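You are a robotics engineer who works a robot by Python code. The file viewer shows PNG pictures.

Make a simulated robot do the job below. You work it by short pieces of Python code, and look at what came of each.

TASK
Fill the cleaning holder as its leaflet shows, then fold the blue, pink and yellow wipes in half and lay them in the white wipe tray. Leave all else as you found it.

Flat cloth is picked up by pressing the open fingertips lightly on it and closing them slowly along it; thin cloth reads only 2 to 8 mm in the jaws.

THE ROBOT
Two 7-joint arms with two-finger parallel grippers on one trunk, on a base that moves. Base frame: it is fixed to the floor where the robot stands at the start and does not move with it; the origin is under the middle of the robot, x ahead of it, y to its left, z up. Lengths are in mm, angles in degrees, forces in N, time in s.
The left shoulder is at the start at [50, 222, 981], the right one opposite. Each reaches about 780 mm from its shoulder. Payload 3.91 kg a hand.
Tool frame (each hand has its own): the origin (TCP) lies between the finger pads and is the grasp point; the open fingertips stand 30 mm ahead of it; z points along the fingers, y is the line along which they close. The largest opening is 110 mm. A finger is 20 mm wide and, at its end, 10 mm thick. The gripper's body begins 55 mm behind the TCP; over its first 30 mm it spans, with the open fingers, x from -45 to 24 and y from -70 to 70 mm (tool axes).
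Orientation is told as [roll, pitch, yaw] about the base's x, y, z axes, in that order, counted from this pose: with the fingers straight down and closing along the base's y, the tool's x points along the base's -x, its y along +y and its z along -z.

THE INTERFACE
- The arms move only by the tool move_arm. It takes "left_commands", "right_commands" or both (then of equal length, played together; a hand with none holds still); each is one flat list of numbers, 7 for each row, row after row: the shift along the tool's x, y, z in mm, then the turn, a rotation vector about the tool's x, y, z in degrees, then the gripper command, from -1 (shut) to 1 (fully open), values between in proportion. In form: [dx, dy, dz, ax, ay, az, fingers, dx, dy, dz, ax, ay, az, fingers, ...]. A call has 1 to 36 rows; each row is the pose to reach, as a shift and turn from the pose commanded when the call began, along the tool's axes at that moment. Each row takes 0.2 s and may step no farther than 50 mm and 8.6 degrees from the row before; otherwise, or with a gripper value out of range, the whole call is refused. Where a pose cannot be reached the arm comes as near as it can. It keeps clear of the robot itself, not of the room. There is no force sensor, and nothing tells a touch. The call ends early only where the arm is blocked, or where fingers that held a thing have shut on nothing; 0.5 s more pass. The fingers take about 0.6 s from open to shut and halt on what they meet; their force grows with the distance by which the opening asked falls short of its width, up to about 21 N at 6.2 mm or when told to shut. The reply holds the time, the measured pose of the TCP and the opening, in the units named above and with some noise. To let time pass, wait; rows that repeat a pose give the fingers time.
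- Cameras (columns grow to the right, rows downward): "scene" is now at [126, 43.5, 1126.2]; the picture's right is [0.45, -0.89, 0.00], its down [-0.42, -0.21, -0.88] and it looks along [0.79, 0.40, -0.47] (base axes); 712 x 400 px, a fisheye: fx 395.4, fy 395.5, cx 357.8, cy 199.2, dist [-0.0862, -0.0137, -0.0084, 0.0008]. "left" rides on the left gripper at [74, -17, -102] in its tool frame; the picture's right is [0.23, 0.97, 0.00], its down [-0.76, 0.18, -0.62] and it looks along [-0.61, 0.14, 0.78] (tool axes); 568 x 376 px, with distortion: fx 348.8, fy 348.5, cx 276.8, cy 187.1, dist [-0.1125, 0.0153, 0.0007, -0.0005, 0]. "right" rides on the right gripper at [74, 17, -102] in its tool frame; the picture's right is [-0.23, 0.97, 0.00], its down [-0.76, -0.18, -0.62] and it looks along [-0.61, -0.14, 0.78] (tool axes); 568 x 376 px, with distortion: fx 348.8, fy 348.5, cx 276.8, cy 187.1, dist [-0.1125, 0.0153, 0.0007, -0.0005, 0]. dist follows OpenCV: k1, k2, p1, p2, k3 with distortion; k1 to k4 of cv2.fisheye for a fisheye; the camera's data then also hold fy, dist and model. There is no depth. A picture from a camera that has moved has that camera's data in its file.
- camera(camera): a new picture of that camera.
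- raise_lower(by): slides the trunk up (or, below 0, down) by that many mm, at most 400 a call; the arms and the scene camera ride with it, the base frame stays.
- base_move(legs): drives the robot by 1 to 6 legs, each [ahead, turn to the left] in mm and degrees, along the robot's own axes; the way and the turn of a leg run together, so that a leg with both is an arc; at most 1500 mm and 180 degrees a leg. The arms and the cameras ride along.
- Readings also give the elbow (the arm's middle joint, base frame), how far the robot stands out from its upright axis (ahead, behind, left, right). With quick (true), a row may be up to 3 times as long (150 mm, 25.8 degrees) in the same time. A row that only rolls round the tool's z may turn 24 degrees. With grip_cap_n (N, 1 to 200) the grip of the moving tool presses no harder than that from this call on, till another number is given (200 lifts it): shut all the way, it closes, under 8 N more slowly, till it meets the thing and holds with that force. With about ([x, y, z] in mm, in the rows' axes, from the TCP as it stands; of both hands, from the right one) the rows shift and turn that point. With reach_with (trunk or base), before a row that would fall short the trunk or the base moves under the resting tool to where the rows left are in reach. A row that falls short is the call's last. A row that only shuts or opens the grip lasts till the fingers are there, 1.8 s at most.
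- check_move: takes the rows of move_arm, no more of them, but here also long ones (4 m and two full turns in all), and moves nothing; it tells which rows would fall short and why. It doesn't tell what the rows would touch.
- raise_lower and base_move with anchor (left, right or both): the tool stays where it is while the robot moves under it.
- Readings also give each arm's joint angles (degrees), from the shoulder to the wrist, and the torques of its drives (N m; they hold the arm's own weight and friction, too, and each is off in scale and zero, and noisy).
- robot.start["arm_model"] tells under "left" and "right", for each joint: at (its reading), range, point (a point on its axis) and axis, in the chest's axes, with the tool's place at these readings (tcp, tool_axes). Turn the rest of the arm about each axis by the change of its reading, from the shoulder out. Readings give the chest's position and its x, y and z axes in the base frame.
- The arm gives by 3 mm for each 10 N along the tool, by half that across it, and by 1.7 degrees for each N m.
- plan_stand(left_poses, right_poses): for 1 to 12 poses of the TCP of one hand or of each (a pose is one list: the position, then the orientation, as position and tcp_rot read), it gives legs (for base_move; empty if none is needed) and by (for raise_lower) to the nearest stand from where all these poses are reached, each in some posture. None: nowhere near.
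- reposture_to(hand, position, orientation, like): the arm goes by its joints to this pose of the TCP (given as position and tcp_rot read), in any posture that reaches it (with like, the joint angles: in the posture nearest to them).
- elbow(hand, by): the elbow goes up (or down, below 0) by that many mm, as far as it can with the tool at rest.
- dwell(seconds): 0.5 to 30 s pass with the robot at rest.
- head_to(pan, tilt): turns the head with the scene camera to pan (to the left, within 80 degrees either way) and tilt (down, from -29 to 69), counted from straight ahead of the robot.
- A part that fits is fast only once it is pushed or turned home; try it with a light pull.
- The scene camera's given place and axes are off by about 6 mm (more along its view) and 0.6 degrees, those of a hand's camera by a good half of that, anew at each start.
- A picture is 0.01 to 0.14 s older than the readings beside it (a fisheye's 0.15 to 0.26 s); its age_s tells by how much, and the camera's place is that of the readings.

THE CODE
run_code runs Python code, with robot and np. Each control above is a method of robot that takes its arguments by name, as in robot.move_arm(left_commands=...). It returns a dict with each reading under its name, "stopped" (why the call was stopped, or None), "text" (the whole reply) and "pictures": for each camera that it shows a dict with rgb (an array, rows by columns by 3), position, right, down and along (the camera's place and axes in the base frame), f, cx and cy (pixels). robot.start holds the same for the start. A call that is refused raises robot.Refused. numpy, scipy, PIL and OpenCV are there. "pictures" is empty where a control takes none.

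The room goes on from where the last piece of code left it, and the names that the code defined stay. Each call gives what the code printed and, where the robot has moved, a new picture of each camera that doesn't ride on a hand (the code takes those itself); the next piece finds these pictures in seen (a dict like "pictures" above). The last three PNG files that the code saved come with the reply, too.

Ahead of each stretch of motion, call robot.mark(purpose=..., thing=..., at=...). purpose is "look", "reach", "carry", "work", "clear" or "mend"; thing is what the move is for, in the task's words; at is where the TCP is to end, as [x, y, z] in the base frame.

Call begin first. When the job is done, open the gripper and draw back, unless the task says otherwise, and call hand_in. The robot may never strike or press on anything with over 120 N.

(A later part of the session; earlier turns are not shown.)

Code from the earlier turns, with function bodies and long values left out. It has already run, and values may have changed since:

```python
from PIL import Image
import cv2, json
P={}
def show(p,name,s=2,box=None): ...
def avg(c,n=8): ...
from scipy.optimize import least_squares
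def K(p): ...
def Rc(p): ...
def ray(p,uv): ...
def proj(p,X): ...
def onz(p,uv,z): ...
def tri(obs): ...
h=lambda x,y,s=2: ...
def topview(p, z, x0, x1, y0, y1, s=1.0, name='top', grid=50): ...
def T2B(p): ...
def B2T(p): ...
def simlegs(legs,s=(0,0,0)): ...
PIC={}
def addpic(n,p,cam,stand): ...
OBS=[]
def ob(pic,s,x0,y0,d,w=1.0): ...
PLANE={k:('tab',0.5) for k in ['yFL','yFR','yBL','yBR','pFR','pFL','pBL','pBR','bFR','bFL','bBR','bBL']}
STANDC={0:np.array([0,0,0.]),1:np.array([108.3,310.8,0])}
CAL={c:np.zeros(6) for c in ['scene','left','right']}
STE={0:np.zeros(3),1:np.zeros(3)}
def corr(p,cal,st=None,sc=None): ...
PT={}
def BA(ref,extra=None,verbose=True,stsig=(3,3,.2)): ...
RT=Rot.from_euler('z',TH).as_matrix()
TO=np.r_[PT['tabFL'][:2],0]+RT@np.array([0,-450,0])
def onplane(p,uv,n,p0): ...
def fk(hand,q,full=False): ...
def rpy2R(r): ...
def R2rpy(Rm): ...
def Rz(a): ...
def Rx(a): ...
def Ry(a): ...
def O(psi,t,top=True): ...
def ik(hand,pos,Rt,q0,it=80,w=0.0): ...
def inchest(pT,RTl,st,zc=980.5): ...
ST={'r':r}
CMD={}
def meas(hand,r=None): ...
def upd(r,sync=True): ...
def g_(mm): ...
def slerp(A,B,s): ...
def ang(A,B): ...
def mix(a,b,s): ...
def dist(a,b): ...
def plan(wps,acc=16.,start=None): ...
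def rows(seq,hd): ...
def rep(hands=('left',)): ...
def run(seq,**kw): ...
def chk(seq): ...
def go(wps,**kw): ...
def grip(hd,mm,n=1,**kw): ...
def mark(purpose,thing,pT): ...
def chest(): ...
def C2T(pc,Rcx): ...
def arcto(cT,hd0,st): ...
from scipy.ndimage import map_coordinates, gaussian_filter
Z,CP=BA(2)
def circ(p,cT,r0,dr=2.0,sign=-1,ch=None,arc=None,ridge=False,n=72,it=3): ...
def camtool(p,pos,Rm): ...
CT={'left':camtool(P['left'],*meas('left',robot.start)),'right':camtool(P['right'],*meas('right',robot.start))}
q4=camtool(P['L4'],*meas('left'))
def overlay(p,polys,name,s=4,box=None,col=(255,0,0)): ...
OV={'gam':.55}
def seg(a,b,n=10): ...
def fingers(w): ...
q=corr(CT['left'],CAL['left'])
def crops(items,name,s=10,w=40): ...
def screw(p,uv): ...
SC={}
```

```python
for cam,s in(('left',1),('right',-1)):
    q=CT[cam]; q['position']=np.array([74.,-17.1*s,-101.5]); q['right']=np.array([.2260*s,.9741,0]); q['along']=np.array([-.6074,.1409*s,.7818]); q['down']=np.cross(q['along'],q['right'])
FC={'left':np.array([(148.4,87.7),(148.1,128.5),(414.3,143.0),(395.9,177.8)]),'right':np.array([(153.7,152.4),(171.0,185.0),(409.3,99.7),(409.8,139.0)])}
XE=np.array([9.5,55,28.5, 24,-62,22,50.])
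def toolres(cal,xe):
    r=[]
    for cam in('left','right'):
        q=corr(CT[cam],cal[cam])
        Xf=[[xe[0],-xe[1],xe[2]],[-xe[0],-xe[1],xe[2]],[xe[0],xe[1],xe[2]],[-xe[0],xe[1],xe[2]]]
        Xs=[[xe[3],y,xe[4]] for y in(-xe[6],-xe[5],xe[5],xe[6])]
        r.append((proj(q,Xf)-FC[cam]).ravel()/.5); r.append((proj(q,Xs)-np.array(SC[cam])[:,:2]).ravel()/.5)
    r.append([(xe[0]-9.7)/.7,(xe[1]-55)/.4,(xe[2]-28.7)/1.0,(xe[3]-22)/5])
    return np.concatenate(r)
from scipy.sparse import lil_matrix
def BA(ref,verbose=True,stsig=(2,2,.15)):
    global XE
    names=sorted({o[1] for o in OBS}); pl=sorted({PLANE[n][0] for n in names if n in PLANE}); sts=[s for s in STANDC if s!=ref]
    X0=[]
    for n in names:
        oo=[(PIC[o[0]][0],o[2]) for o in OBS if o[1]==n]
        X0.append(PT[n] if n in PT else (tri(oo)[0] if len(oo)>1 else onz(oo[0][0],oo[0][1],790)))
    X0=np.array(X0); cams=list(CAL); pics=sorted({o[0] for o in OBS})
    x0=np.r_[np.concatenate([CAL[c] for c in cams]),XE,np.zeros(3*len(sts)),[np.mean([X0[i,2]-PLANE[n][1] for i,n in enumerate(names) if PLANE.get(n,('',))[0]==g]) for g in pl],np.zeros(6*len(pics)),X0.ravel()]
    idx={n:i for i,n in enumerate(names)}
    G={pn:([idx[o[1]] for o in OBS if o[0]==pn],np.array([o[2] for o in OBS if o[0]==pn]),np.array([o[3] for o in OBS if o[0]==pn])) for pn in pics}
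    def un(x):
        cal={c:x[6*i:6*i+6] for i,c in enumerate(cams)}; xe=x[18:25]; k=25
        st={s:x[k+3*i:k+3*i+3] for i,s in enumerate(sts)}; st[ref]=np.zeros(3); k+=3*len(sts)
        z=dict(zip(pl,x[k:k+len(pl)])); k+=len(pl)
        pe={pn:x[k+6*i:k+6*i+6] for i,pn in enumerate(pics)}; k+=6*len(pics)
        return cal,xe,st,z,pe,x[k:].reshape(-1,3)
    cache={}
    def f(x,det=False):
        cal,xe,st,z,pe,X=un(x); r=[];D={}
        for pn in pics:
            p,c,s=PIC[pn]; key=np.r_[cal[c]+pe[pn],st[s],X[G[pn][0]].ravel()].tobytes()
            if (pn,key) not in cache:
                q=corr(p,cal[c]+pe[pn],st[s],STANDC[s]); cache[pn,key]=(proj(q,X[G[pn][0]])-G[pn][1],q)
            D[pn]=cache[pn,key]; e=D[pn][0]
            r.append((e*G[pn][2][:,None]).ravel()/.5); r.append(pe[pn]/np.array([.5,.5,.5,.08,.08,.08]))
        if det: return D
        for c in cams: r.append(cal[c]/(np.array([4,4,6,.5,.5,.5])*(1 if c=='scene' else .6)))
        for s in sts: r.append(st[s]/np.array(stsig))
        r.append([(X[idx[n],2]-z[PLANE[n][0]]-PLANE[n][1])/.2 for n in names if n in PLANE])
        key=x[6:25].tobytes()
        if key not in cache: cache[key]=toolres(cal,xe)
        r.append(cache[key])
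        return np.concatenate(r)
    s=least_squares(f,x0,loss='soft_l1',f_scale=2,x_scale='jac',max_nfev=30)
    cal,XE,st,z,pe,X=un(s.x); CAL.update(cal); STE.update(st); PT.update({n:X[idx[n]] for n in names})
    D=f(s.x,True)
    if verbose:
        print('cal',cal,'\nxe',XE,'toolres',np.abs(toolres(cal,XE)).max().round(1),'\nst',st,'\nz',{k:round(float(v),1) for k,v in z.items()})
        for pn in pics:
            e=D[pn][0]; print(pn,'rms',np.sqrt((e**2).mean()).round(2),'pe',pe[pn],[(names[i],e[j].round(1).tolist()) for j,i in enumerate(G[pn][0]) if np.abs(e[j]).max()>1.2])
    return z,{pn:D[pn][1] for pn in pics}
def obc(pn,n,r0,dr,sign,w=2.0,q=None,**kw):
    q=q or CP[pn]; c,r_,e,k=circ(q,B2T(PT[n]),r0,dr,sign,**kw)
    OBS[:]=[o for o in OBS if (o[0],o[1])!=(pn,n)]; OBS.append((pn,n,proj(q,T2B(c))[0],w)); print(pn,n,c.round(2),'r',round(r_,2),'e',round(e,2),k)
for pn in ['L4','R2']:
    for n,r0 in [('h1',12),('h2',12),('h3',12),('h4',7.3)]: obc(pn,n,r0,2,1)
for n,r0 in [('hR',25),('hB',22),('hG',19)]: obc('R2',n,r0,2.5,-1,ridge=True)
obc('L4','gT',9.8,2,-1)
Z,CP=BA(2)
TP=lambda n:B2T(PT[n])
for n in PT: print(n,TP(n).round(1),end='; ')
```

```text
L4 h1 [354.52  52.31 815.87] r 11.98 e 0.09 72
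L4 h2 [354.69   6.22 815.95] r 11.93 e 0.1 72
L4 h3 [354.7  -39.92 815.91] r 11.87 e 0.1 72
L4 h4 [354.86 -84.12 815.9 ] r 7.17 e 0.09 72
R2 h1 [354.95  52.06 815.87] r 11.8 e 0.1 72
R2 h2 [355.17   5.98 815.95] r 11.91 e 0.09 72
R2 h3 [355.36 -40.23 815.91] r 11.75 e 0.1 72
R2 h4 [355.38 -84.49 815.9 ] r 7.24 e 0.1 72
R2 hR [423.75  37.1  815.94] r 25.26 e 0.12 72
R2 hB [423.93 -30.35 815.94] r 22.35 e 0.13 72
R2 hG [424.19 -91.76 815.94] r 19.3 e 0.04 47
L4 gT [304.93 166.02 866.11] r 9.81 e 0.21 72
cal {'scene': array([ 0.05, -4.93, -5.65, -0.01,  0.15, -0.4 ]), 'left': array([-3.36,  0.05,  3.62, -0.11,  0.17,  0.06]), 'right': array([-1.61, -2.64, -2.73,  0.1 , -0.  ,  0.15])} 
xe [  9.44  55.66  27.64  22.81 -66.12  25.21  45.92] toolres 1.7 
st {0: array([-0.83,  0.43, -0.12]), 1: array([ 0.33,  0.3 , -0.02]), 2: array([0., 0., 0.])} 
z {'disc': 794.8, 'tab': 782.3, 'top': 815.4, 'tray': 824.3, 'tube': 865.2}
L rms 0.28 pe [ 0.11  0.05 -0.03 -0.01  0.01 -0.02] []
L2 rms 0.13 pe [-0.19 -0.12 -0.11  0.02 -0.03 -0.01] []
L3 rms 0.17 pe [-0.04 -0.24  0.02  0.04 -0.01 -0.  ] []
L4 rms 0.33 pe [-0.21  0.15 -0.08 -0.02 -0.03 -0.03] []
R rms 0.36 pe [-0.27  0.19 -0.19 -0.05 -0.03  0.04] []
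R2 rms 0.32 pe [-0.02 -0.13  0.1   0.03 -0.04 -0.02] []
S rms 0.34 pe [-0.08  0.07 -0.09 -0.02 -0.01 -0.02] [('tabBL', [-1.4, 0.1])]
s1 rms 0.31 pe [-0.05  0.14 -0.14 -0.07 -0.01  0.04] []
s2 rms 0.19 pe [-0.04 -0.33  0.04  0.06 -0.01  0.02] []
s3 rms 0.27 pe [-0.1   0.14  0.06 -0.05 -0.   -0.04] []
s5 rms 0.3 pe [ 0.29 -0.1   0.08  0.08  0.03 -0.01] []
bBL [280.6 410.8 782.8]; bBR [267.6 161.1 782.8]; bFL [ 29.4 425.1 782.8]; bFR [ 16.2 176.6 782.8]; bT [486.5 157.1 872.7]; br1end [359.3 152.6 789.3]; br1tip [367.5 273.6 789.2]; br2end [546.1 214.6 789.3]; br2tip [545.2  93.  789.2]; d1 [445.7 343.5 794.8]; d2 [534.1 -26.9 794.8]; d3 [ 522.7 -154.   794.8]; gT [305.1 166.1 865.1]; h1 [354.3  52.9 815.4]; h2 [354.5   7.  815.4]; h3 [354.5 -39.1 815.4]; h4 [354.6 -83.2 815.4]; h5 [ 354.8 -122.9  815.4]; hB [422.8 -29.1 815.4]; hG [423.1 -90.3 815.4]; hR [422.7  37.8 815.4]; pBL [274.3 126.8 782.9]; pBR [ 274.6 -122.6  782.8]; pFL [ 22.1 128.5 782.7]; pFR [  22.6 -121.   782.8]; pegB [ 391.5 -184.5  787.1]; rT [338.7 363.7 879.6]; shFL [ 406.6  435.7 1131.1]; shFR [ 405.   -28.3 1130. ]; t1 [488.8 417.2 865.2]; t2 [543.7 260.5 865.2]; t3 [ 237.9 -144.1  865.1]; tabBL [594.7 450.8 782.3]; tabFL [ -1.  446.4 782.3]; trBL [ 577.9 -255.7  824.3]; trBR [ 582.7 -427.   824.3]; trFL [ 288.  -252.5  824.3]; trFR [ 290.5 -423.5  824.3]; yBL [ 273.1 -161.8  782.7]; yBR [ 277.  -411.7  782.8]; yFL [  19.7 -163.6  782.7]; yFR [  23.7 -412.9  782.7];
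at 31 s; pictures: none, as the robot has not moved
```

```python
def at(pT,R_,zt=19,xt=0): return np.array(pT,float)-zt*R_[:,2]-xt*R_[:,0]
def hp(name,n=6,cam='left',add=True,stand=None):
    stand=CUR['stand'] if stand is None else stand
    p=avg(cam,n); P[name]=p
    if add: addpic(name,p,cam,stand)
    CP[name]=corr(p,CAL[cam]); return CP[name]
CUR={'stand':2}
def ring(c,r,n=60):
    a=np.linspace(0,2*np.pi,n); return (np.array(c)+np.c_[r*np.cos(a),r*np.sin(a),0*a])@RT.T+TO
Rg=O(-10,30); gp=TP('gT')+[0,0,-4]
mark('reach','green bottle',at(gp,Rg))
seq=plan([dict(left=(at(gp,Rg)+[0,0,35],Rg,44))]); chk(seq); run(seq)
q=hp('L5'); c=circ(q,TP('gT'),9.8,2.5,-1); print(c)
OV['gam']=None
overlay(q,[ring(TP('gT'),9.8),ring(TP('h1'),12),ring(TP('hR'),25.3)]+[f@meas('left')[1].T+meas('left')[0] for f in fingers(ST['r']['left_opening'])],'o',2.5)
```

```text
4 rows: every row is in reach
left t 32.6 T [295.7 167.8 912. ] err [-0.   0.1 -0.6] ang 0.32 open 44.2 q [21.8, 111.2, -22.5, 136.8, -103.8, 62.0, 67.0] elb [  73.  434. 1140.] zc 1040.4
(array([304.8 , 166.05, 865.12]), np.float64(9.759124238583004), np.float64(0.24330205304786556), 72)
at 33 s; pictures: scene, o.png
```

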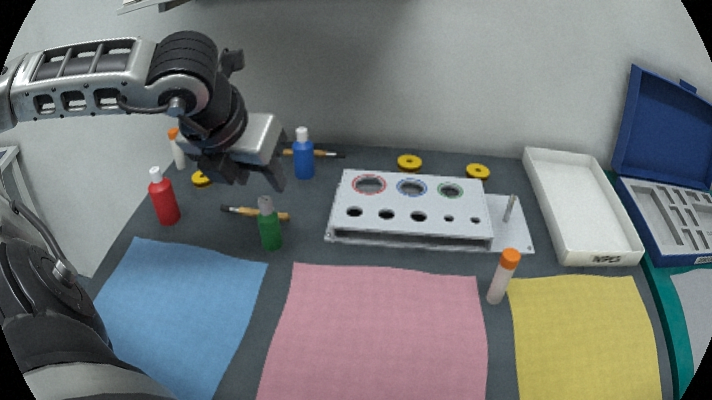

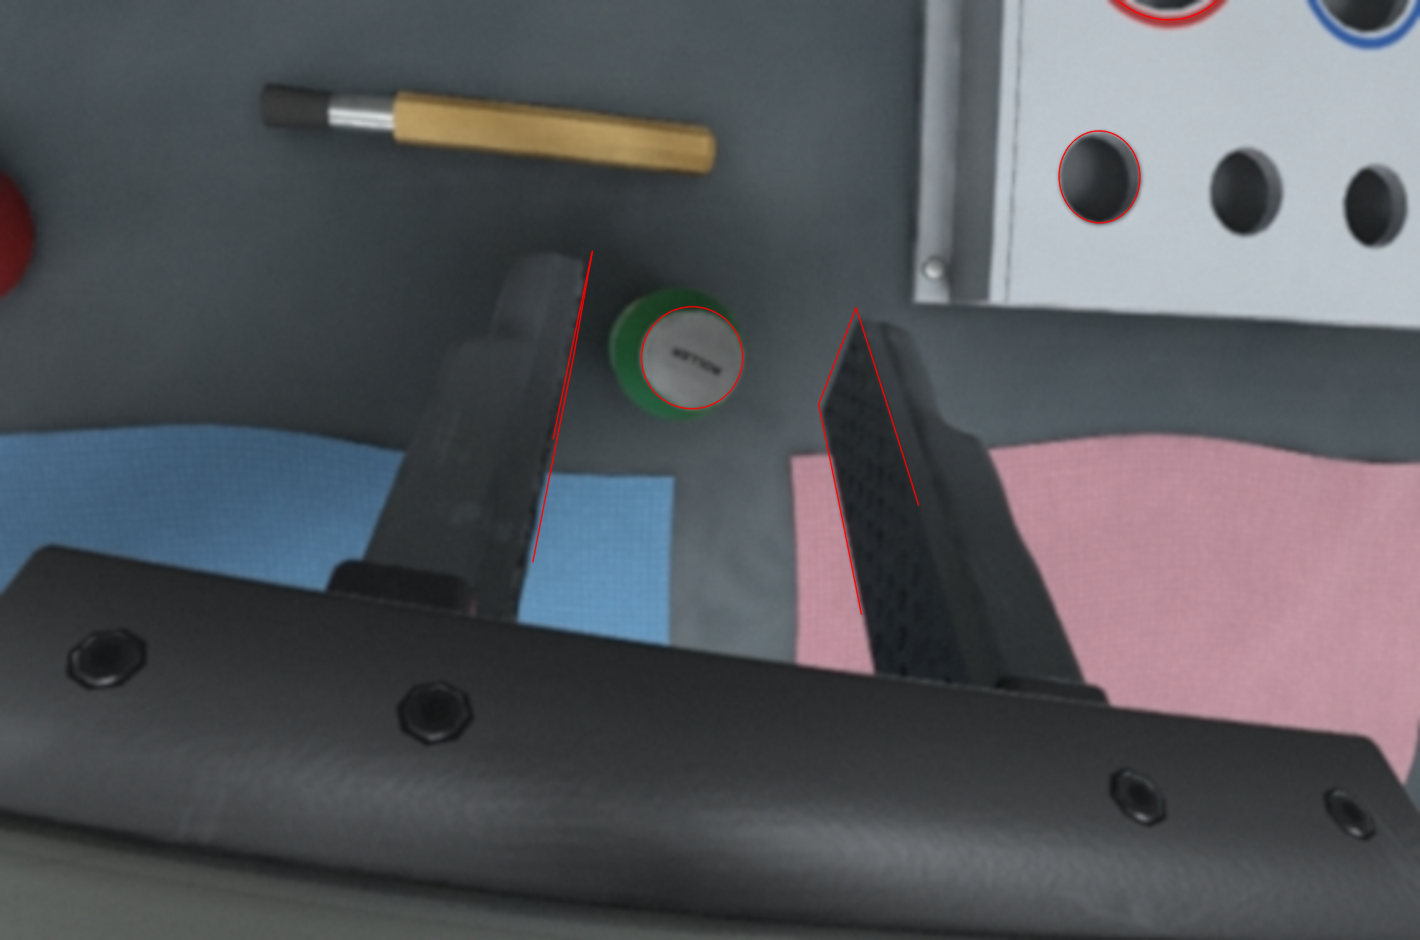

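```python
for n in ['h1','h2','h3']: obc('L5',n,12,2,1)
obc('L5','gT',9.8,2,-1)
gp=np.r_[304.9,166.05,861]
go([dict(left=(at(gp,Rg),Rg,30),v=20)])
grip('left',0)
q=hp('L6',add=False); print(circ(q,TP('gT'),9.8,2.5,-1))
overlay(q,[ring(TP('gT'),9.8),ring(TP('h1'),12)],'o',2.5)
s=hp('s6',cam='scene',add=False); overlay(s,[ring(TP('gT'),9.8),ring(TP('gT')*[1,1,0]+[0,0,782],14)],'o2',8,(220,150,330,270))
```

```text
L5 h1 [354.07  52.64 815.38] r 12.0 e 0.09 72
L5 h2 [354.24   6.6  815.41] r 11.96 e 0.01 72
L5 h3 [354.34 -39.48 815.4 ] r 11.85 e 0.09 72
L5 gT [304.81 166.05 865.12] r 9.75 e 0.2 72
left t 33.7 T [295.1 167.8 877.2] err [-0.4  0.1 -0.3] ang 0.14 open 30.4 q [19.0, 108.2, -27.2, 137.6, -113.1, 59.7, 71.3] elb [  84.  434. 1126.] zc 1040.4
left t 34.2 T [295.2 167.7 877.2] err [-0.4  0.  -0.3] ang 0.1 open 17.8 q [19.1, 108.2, -27.2, 137.6, -113.1, 59.7, 71.3] elb [  84.  434. 1126.] zc 1040.4
(array([305.26, 166.5 , 865.12]), np.float64(8.831549240570181), np.float64(0.2809985954118144), 72)
at 34 s; pictures: scene, o.png, o2.png
```

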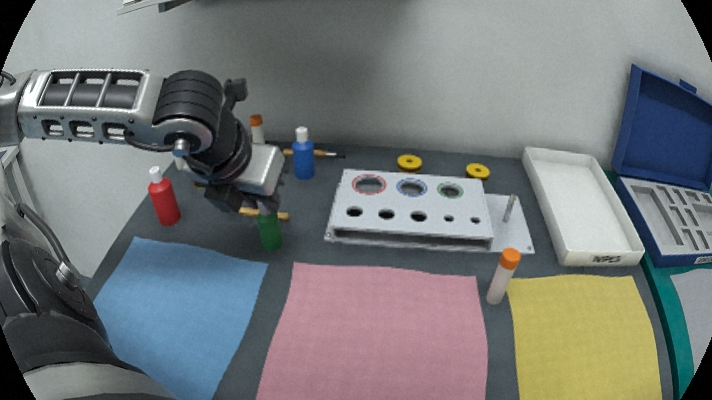

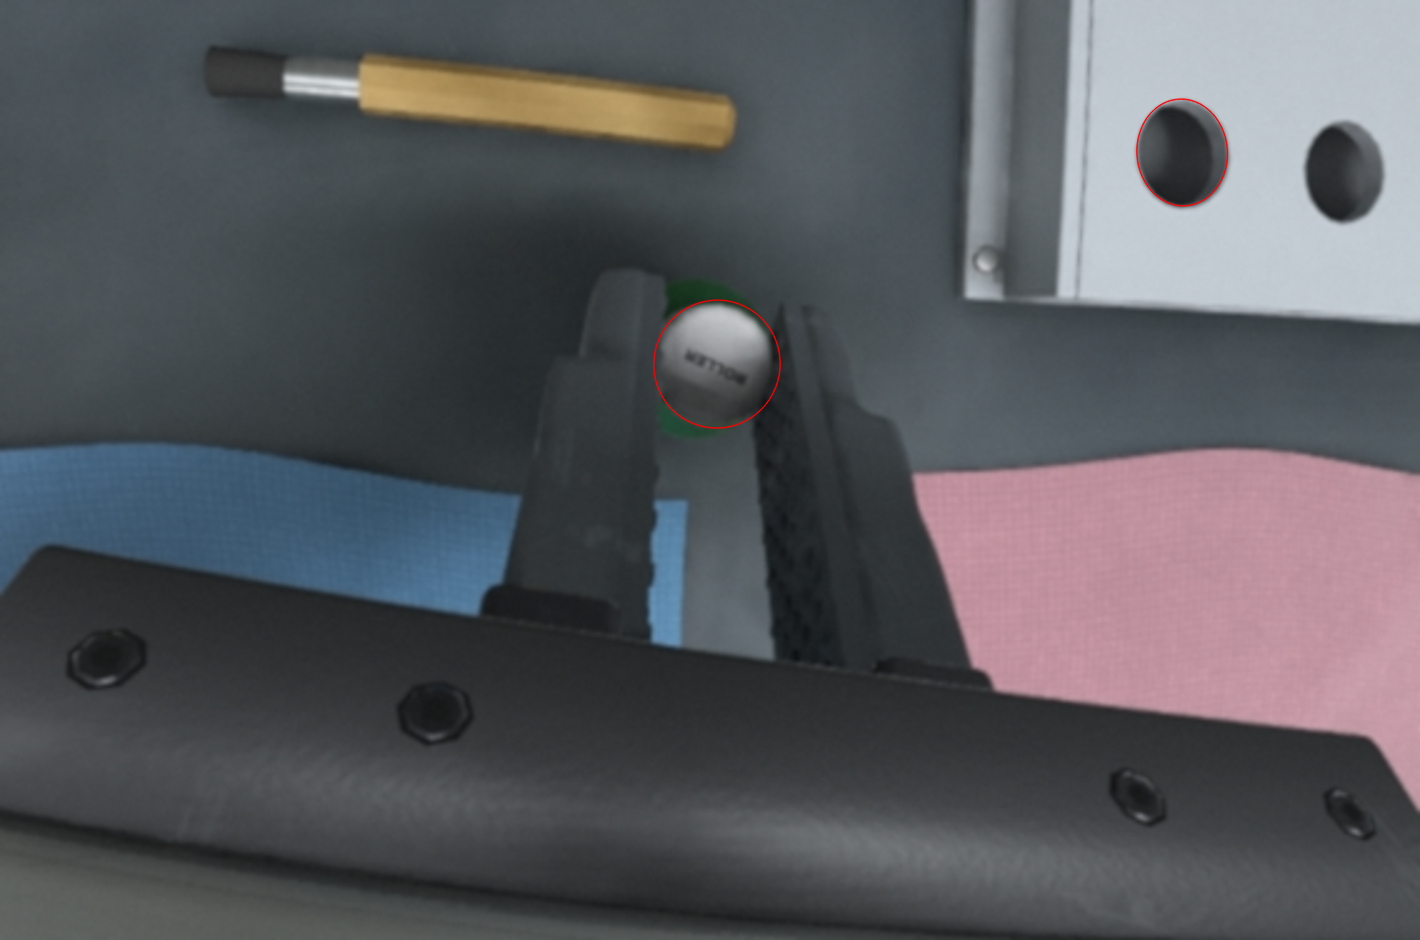

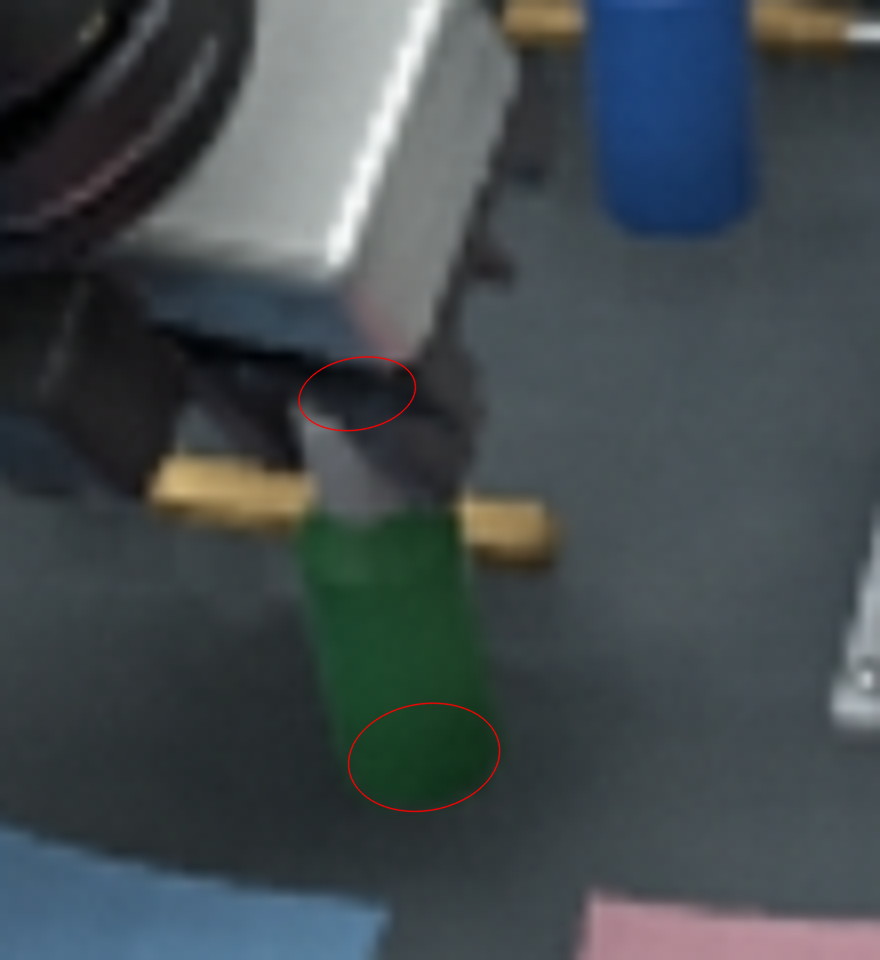

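```python
def held(pT):  # remember a point of the held thing in the tool frame (from the readings)
    p_,R_=meas('left'); return R_.T@(T2B(pT)-p_)
def where(x):
    p_,R_=meas('left'); return B2T(p_+R_@x)
def tcpfor(x,pT,R_): return np.array(pT,float)-R_@x
ZT=781.5
HB=held([304.9,166.05,ZT]); print(HB)
hG=TP('hG'); mark('carry','green bottle',tcpfor(HB,[hG[0],hG[1],786],Rg))
seq=plan([dict(left=(tcpfor(HB,[304.9,166,840],Rg),Rg,None),b=22),dict(left=(tcpfor(HB,[hG[0]-4,hG[1]+8,840],Rg),Rg,None),b=12),dict(left=(tcpfor(HB,[hG[0],hG[1],823],Rg),Rg,None),v=15)]); chk(seq); run(seq)
q=hp('L7'); print('bottom',where(HB))
overlay(q,[ring(where(HB)+[0,0,83.6],9),ring(TP('hB'),22.3),ring(TP('hR'),25.3),ring(TP('hG'),19.3),ring(TP('h4'),7.2),ring(TP('h5'),7.2),ring(TP('h3'),12)],'o',2.5)
s=hp('s7',cam='scene',add=False); overlay(s,[ring(where(HB),14)],'o2',8,(390,120,510,230))
```

```text
[-39.31   0.08  87.81]
12 rows: every row is in reach
left t 37.1 T [413.8 -88.8 918.3] err [ 0.4 -0.3 -0.4] ang 0.1 open 17.8 q [-62.9, 146.9, 57.5, 88.1, -96.1, 64.8, 75.5] elb [ 230.  194. 1149.] zc 1040.5
bottom [423.38 -90.6  822.58]
at 37 s; pictures: scene, o.png, o2.png
```

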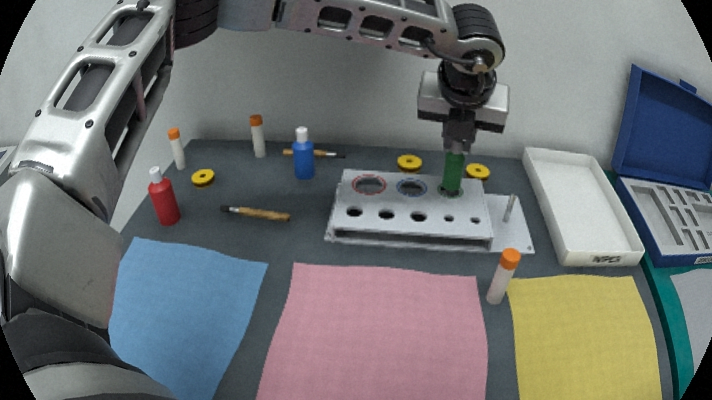

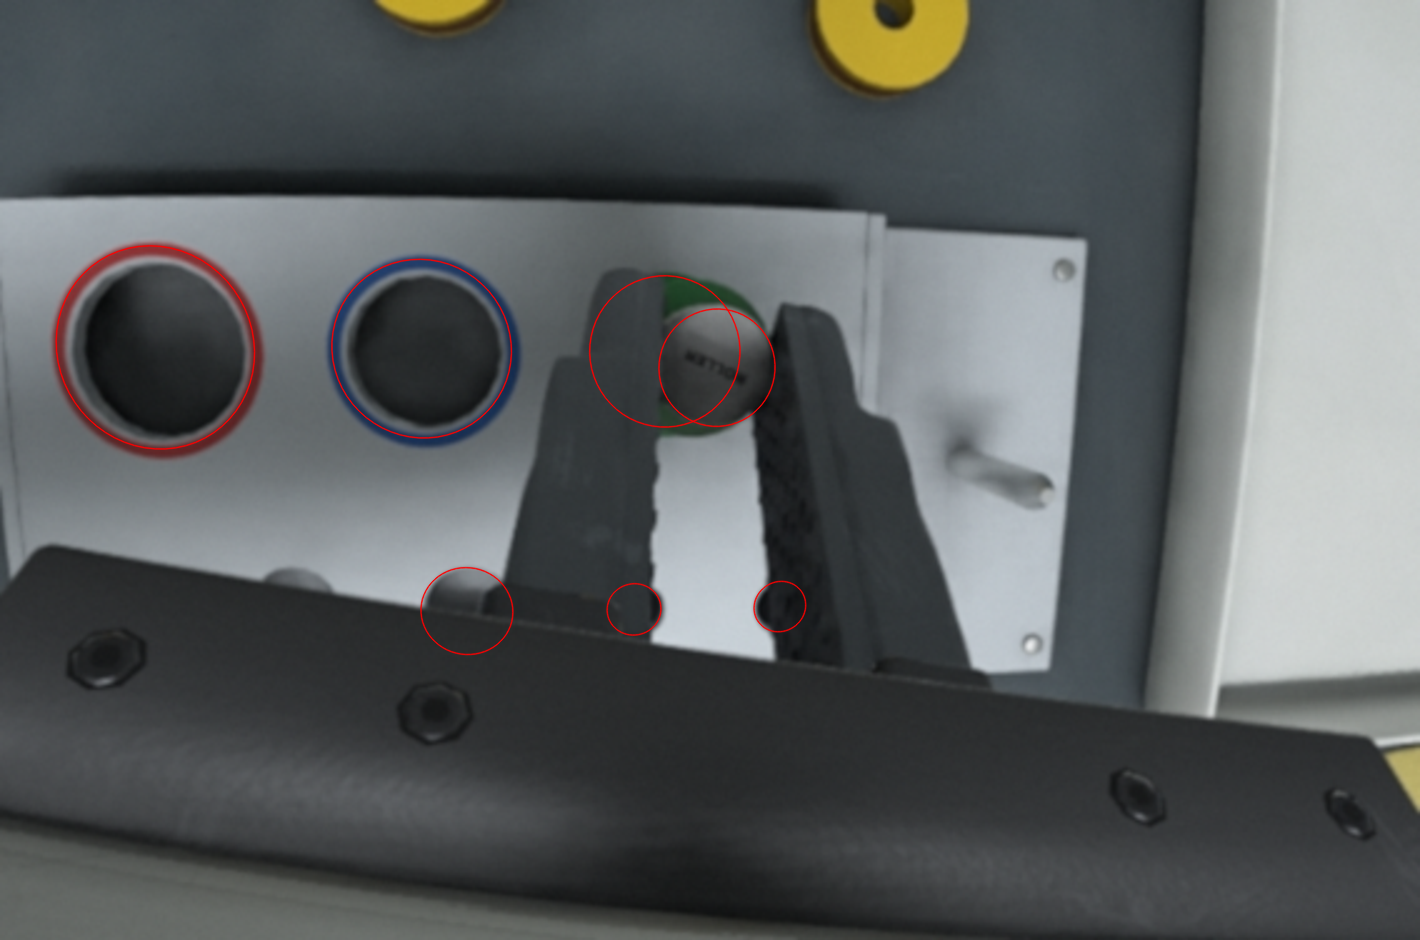

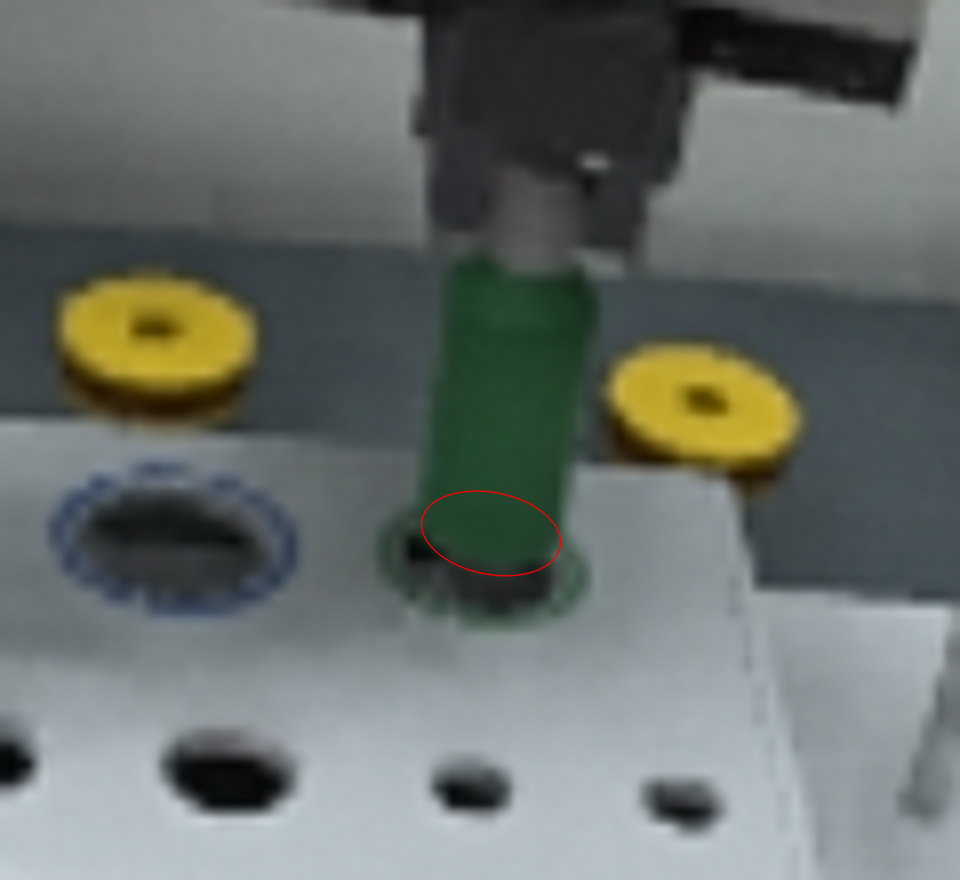

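```python
obc('L7','hR',25.3,2.5,-1,ridge=True); obc('L7','hB',22.3,2.5,-1,ridge=True)
print(TP('hR'),TP('hB'),TP('hG'))
print('hole r',circ(q,TP('hR'),21,2,1),circ(q,TP('hB'),18,2,1))
print('cap',where(HB)+[0,0,83.6],circ(q,where(HB)+[0,0,83.6],9,1.5,-1,arc=(-50,40)))
ob('L7',2.5,0,0,{'d3':(894,11)})
Z,CP2=BA(2,verbose=False); CP.update(CP2); print(CAL,Z); print(TP('hR'),TP('hB'),TP('hG'))
q=corr(P['L7'],CAL['left']); print(circ(q,TP('hB'),22.3,2.5,-1,ridge=True))
OV['gam']=.6; overlay(q,[ring(where(HB)+[0,0,83.6],9)],'o',10,(235,95,335,195))
```

```text
L7 hR [421.9   37.17 815.4 ] r 25.25 e 0.11 72
L7 hB [422.05 -29.76 815.43] r 22.32 e 0.12 72
[422.75  37.79 815.4 ] [422.84 -29.12 815.43] [423.12 -90.34 815.42]
hole r (array([421.96,  36.94, 815.4 ]), np.float64(21.899643495072063), np.float64(0.11283955634873699), 72) (array([422.22, -29.84, 815.43]), np.float64(18.815790409257065), np.float64(0.11114822985627981), 72)
cap [423.38 -90.6  906.18] (array([422.16, -89.37, 906.18]), np.float64(10.961958575210565), np.float64(0.06878193368051821), 72)
{'scene': array([ 0.03, -4.88, -5.69, -0.02,  0.16, -0.39]), 'left': array([-3.31, -0.06,  3.74, -0.11,  0.15,  0.07]), 'right': array([-1.61, -2.74, -2.61,  0.1 , -0.01,  0.15])} {'disc': np.float64(795.4937714992748), 'tab': np.float64(782.1341228892603), 'top': np.float64(815.2542598900064), 'tray': np.float64(824.2963279593049), 'tube': np.float64(865.0680397193985)}
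[422.34  37.54 815.26] [422.46 -29.41 815.27] [422.71 -90.57 815.27]
(array([422.15, -29.74, 815.27]), np.float64(22.32045474286553), np.float64(0.12275243535648706), 72)
at 37 s; pictures: o.png
```

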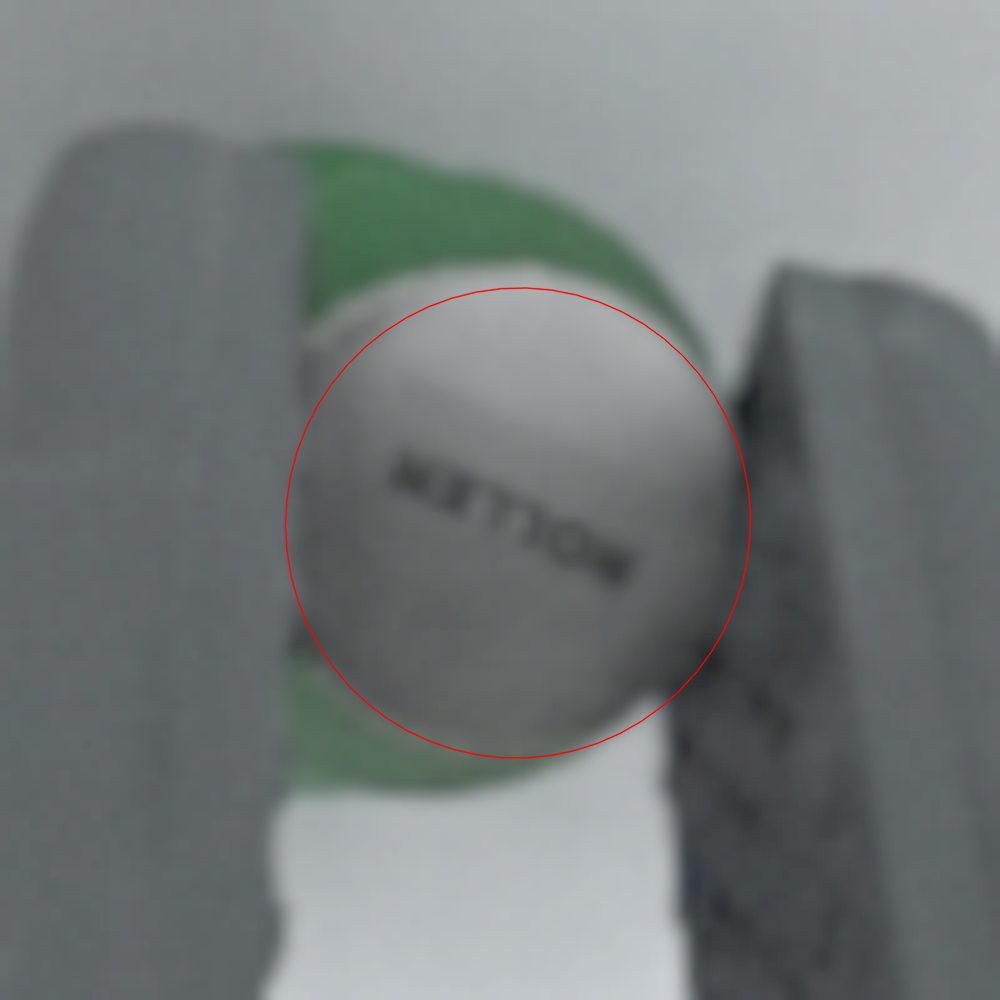

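```python
def cmdT(hd='left'): return B2T(CMD[hd][0])
p0=cmdT()+[-1.5,-.45,0]; b0=where(HB)[2]
go([dict(left=(p0+[0,0,-3],Rg,None),v=6,b=2),dict(left=(p0+[0,0,-14],Rg,None),v=7,b=2),dict(left=(p0+[0,0,785.3-b0],Rg,None),v=12)])
print('bottom',where(HB)); print(ST['r']['left_joint torques'])
q=hp('L8',add=False); overlay(q,[ring(where(HB)+[0,0,83.6],9)],'o',10,(235,95,335,195))
s=hp('s8',cam='scene',add=False); overlay(s,[ring(where(HB)*[1,1,0]+[0,0,815.3],14)],'o2',8,(390,120,510,230))
```

```text
left t 38.5 T [411.5 -88.5 883.1] err [-0.5  0.5  1.7] ang 0.2 open 17.8 q [-66.6, 146.8, 56.5, 89.4, -100.6, 62.3, 79.2] elb [ 236.  191. 1133.] zc 1041.1
bottom [421.37 -90.06 787.42]
[12.66, 0.86, 4.62, -0.85, -0.38, -0.02, -0.05]
at 39 s; pictures: scene, o.png, o2.png
```

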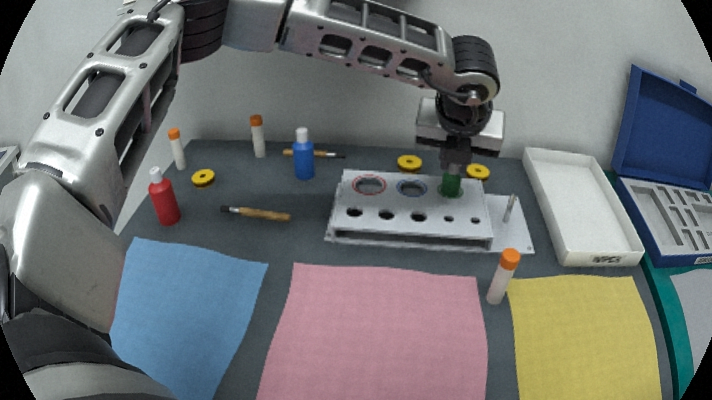

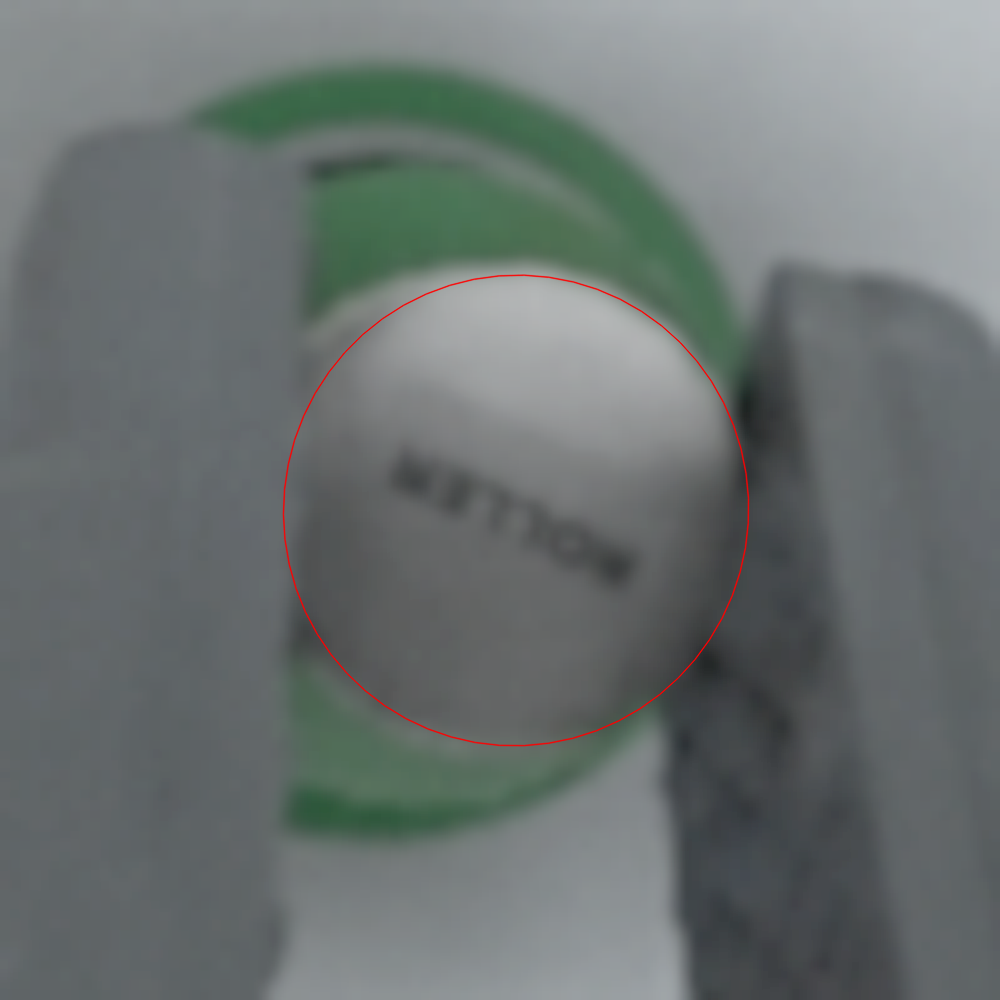

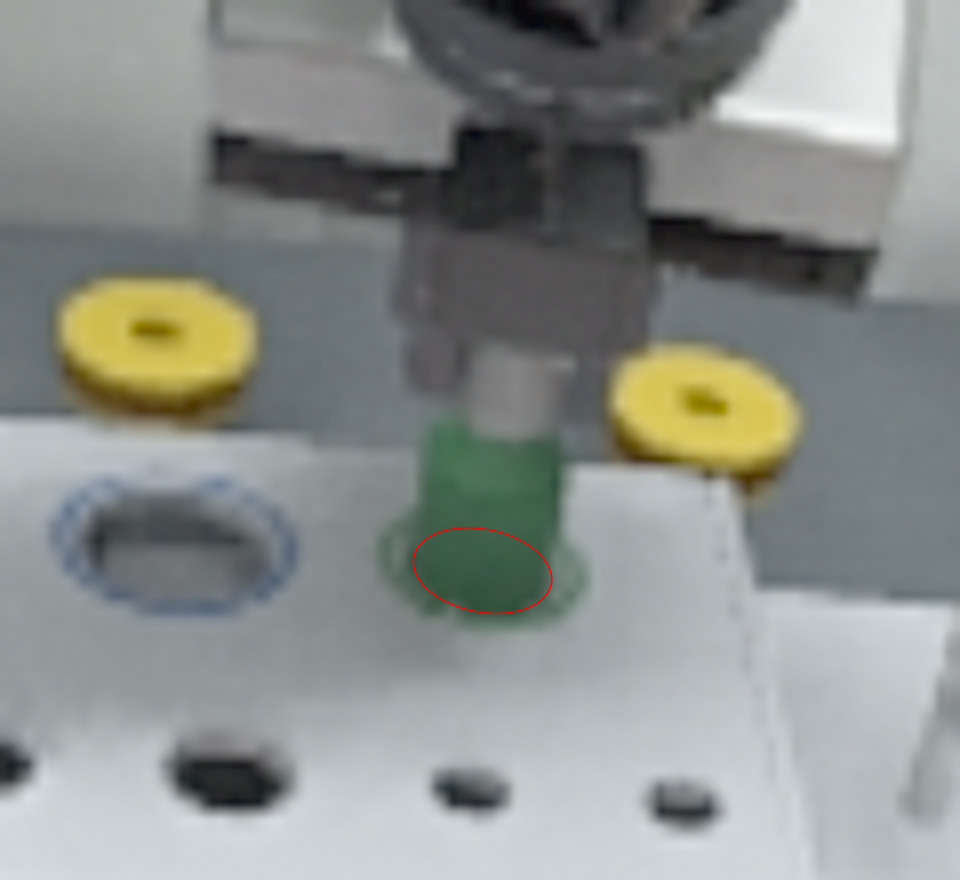

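```python
def jtrack(seq,hd='left'):
    q=np.array(ST['r'][hd+'_joint angles']); c,M=chest(); out=[]
    for s in seq:
        q,e,pts=ik(hd,M.T@(s[hd][0]-c),M.T@s[hd][1],q); out.append((q,e))
    return out
def clearance(seq,hd='left'):
    """smallest gaps of wrist and camera to shelf (with brackets) and wall"""
    best={}
    for s in seq:
        p_=B2T(s[hd][0]); R_=RT.T@s[hd][1]
        for n,x,r_ in[('wrist',[0,0,-190],45),('flange',[0,0,-135],45),('cam',[78,-17 if hd=='left' else 17,-110],28),('bodyA',[-10,40,-90],42),('bodyB',[-10,-40,-90],42)]:
            X=p_+R_@np.array(x,float); lo=np.array([404,-32,1128]); hi=np.array([620,440,1400]); d=np.linalg.norm(np.maximum(0,np.maximum(lo-X,X-hi)))
            lo=np.array([425,-32,1105]); d=min(d,np.linalg.norm(np.maximum(0,np.maximum(lo-X,X-hi))),615-X[0])-r_
            best[n]=min(best.get(n,1e9),round(float(d)))
    print('gaps',best); return min(best.values())
def goc(wps,**kw):
    seq=plan(wps); t=chk(seq)
    if min(clearance(seq,hd) for hd in seq[0])<8 or 'every row is in reach' not in t: raise RuntimeError('check failed')
    return run(seq,**kw)
mark('clear','green bottle',cmdT()+[0,0,30])
grip('left',38)
Rb=O(-10,42); gp=TP('bT')+[0,0,-4.5]
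mark('reach','blue bottle',at(gp,Rb))
goc([dict(left=(cmdT()+[-4,0,42],Rg,38),b=18),dict(left=(at(gp,Rb)+[-18,-20,40],Rb,42),b=15),dict(left=(at(gp,Rb)+[-8,0,28],Rb,42))])
q=hp('L9'); print(TP('bT'),circ(q,TP('bT'),9.6,3,-1))
OV['gam']=None; overlay(q,[ring(TP('bT'),9.6),ring(TP('hR'),25.3),ring(TP('t2'),11.5)],'o',2.5)
```

```text
left t 39.3 T [411.2 -88.2 881.4] err [-0.7  0.8 -0. ] ang 0.2 open 37.6 q [-66.7, 146.8, 56.3, 89.6, -100.8, 62.1, 79.5] elb [ 236.  191. 1133.] zc 1041.0
11 rows: every row is in reach
gaps {'wrist': 52, 'flange': 56, 'cam': 19, 'bodyA': 88, 'bodyB': 82}
left t 41.8 T [465.9 159.8 910.1] err [ 0.4  0.9 -0.2] ang 0.22 open 40.6 q [-40.2, 104.2, 34.4, 104.9, -115.6, 52.8, 56.7] elb [ 152.  396. 1094.] zc 1040.5
[486.02 156.76 872.67] (array([482.36, 157.07, 872.67]), np.float64(10.159630282446587), np.float64(0.518209619395261), 72)
at 42 s; pictures: scene, o.png
```

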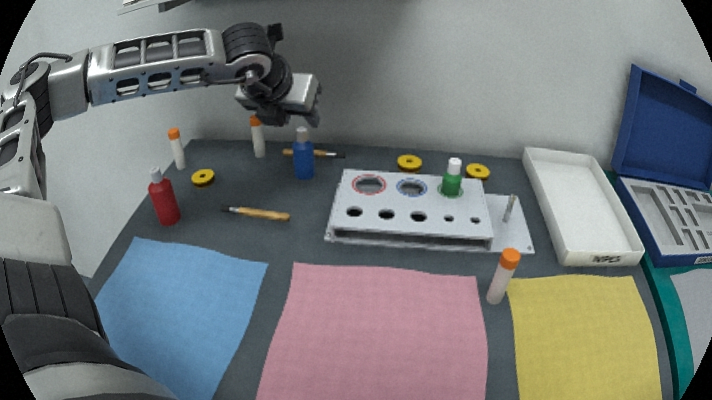

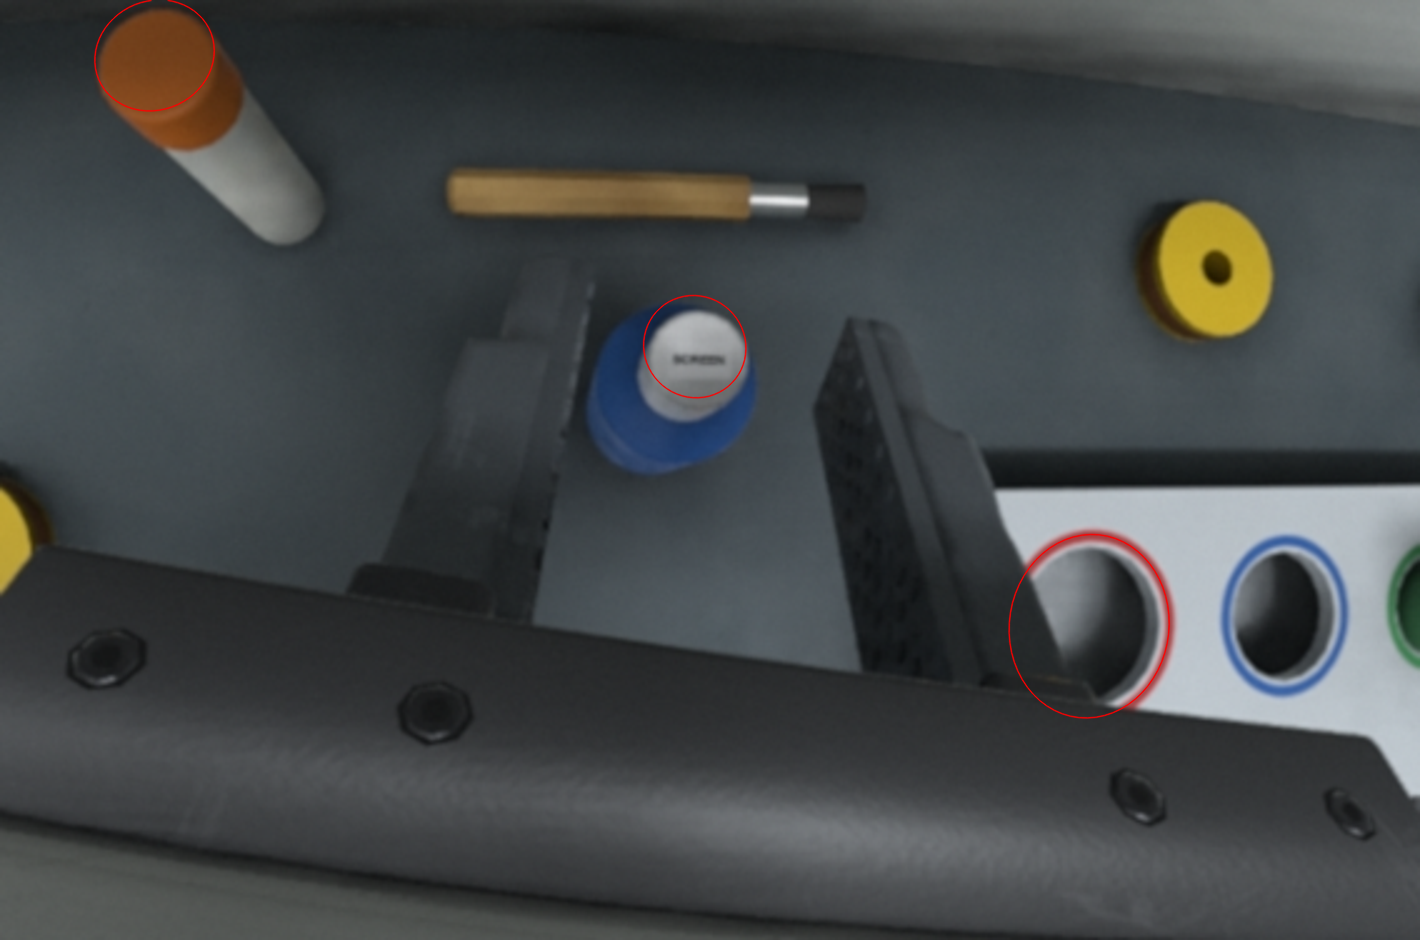

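```python
FLOOR=787.4
ob('L9',2.5,0,0,{'bT':(699,358)},1.5); ob('L9',2.5,0,0,{'t2':(157,64),'d2':(1217,267),'br2end':(448,192),'br2tip':(865,202)})
obc('L9','hB',22.3,2.5,-1,ridge=True)
P['s9']=hp('s9',cam='scene',add=False)
ob('L5',2.5,0,0,{'br1tip':(261,105),'br1end':(715,150)})
Z,CP2=BA(2,verbose=False); CP.update(CP2); print(Z)
for n in ['bT','t2','d2','br2end','br2tip','br1tip','br1end','hB','hR','rT']: print(n,TP(n).round(1))
q=corr(P['L9'],CAL['left']); c=B2T(onz(q,h(699,358,2.5),TP('bT')[2])); print(c)
overlay(q,[ring(c,9.3),ring(c+[0,0,-20],9.3),ring(c+[0,0,-26],17.3),ring(c*[1,1,0]+[0,0,ZT],17.3)],'o',10,(220,105,320,205))
```

```text
L9 hB [422.08 -29.79 815.27] r 22.39 e 0.01 72
{'disc': np.float64(794.8630544914056), 'tab': np.float64(781.9619762203382), 'top': np.float64(815.0612824234154), 'tray': np.float64(824.0613892293331), 'tube': np.float64(865.1665408917689)}
bT [483.9 156.3 873.1]
t2 [541.4 259.4 865.2]
d2 [532.3 -27.  794.8]
br2end [544.3 213.  789. ]
br2tip [546.7  92.1 788.9]
br1tip [367.4 273.2 788.9]
br1end [359.1 152.2 789. ]
hB [422.4 -29.5 815.1]
hR [422.2  37.4 815.1]
rT [338.4 363.  879.4]
[483.74 156.06 873.09]
at 42 s; pictures: o.png
```

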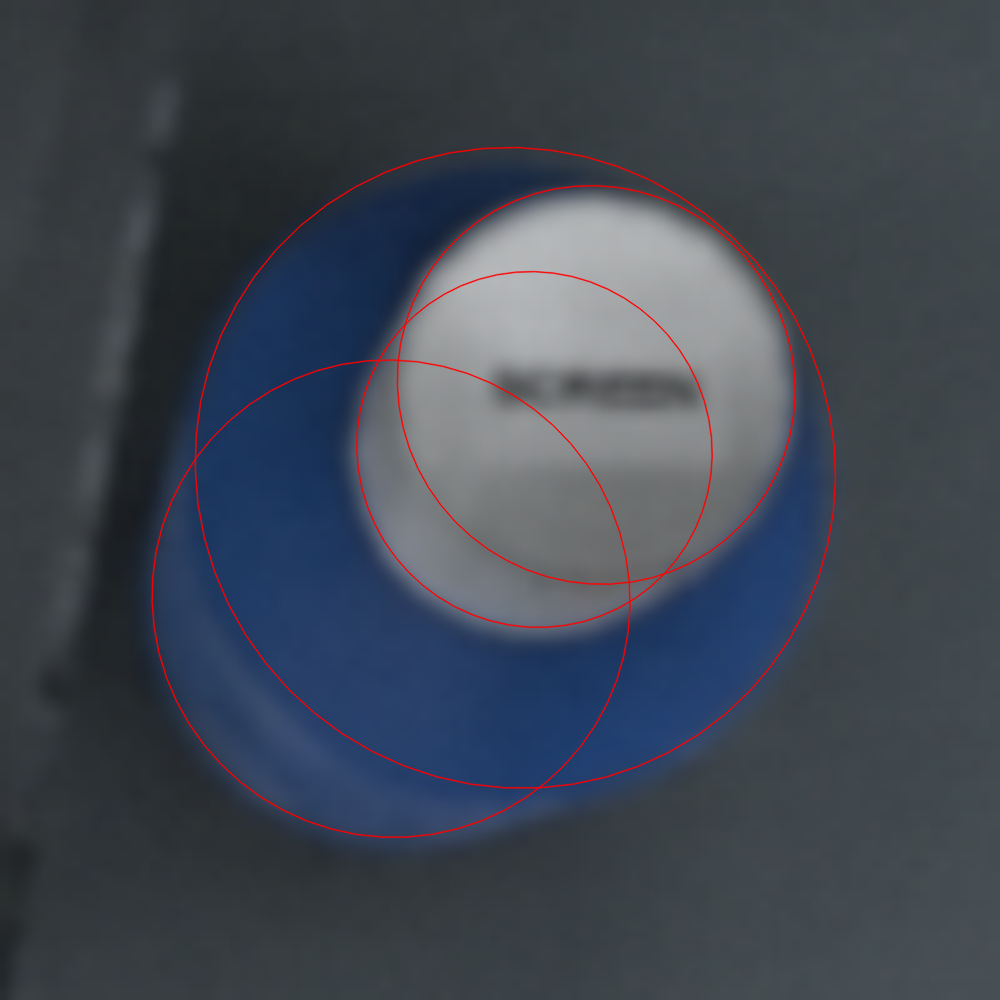

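```python
def resync(hd='left'): CMD[hd]=meas(hd)
def bottle_rings(top,r,hb,hc=20): 
    top=np.array(top); return [ring(top,9.2),ring(top+[0,0,-hc-6],r),ring(top+[0,0,-hb],r)]
gp=np.array([483.2,156.2,868.7])
go([dict(left=(at(gp,Rb)-[0.3,.6,0],Rb,30),v=18)])
grip('left',0)
HB=held([483.2,156.2,ZT]); print(HB); HB[1]=0
q=hp('L10',add=False); overlay(q,bottle_rings(where(HB)+[0,0,91.5],17.4,91.5),'o1',8,(220,85,340,205))
hB=np.array([422.15,-29.75]); mark('carry','blue bottle',tcpfor(HB,[*hB,FLOOR],Rb))
goc([dict(left=(tcpfor(HB,[476,150,833],Rb),Rb,None),b=18),dict(left=(tcpfor(HB,[hB[0]+2,hB[1]+10,833],Rb),Rb,None),b=9),dict(left=(tcpfor(HB,[*hB,822],Rb),Rb,None),v=15)])
q=hp('L11'); print('bottom',where(HB))
obc('L11','hR',25.3,2.5,-1,ridge=True); print(TP('hR'))
overlay(q,bottle_rings(where(HB)+[0,0,91.5],17.4,91.5)+[ring(TP('hB'),22.3)],'o',8,(220,85,340,205))
s=hp('s11',cam='scene',add=False); overlay(s,[ring(where(HB),17.4),ring(TP('hB'),22.3)],'o2',8,(355,110,475,230))
```

```text
left t 42.8 T [470.4 157.7 882.3] err [ 0.1 -0.1 -0.5] ang 0.18 open 29.7 q [-44.5, 106.0, 33.0, 103.7, -118.9, 48.0, 60.8] elb [ 159.  389. 1095.] zc 1040.5
left t 43.4 T [470.3 157.7 882.3] err [-0.1 -0.2 -0.5] ang 0.18 open 17.8 q [-44.5, 106.0, 33.0, 103.7, -118.9, 48.1, 60.8] elb [ 159.  389. 1095.] zc 1040.5
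[-57.69  -0.7   83.66]
10 rows: every row is in reach
gaps {'wrist': 43, 'flange': 45, 'cam': 9, 'bodyA': 77, 'bodyB': 73}
left t 45.9 T [408.6 -28.3 922.9] err [-0.7 -0.8  0.1] ang 0.26 open 17.8 q [-52.8, 137.0, 45.7, 106.9, -114.2, 59.5, 90.0] elb [ 213.  254. 1167.] zc 1040.4
bottom [421.33 -30.42 822.1 ]
L11 hR [421.81  37.43 815.07] r 25.27 e 0.01 72
[422.25  37.43 815.07]
at 46 s; pictures: scene, o1.png, o.png, o2.png
```

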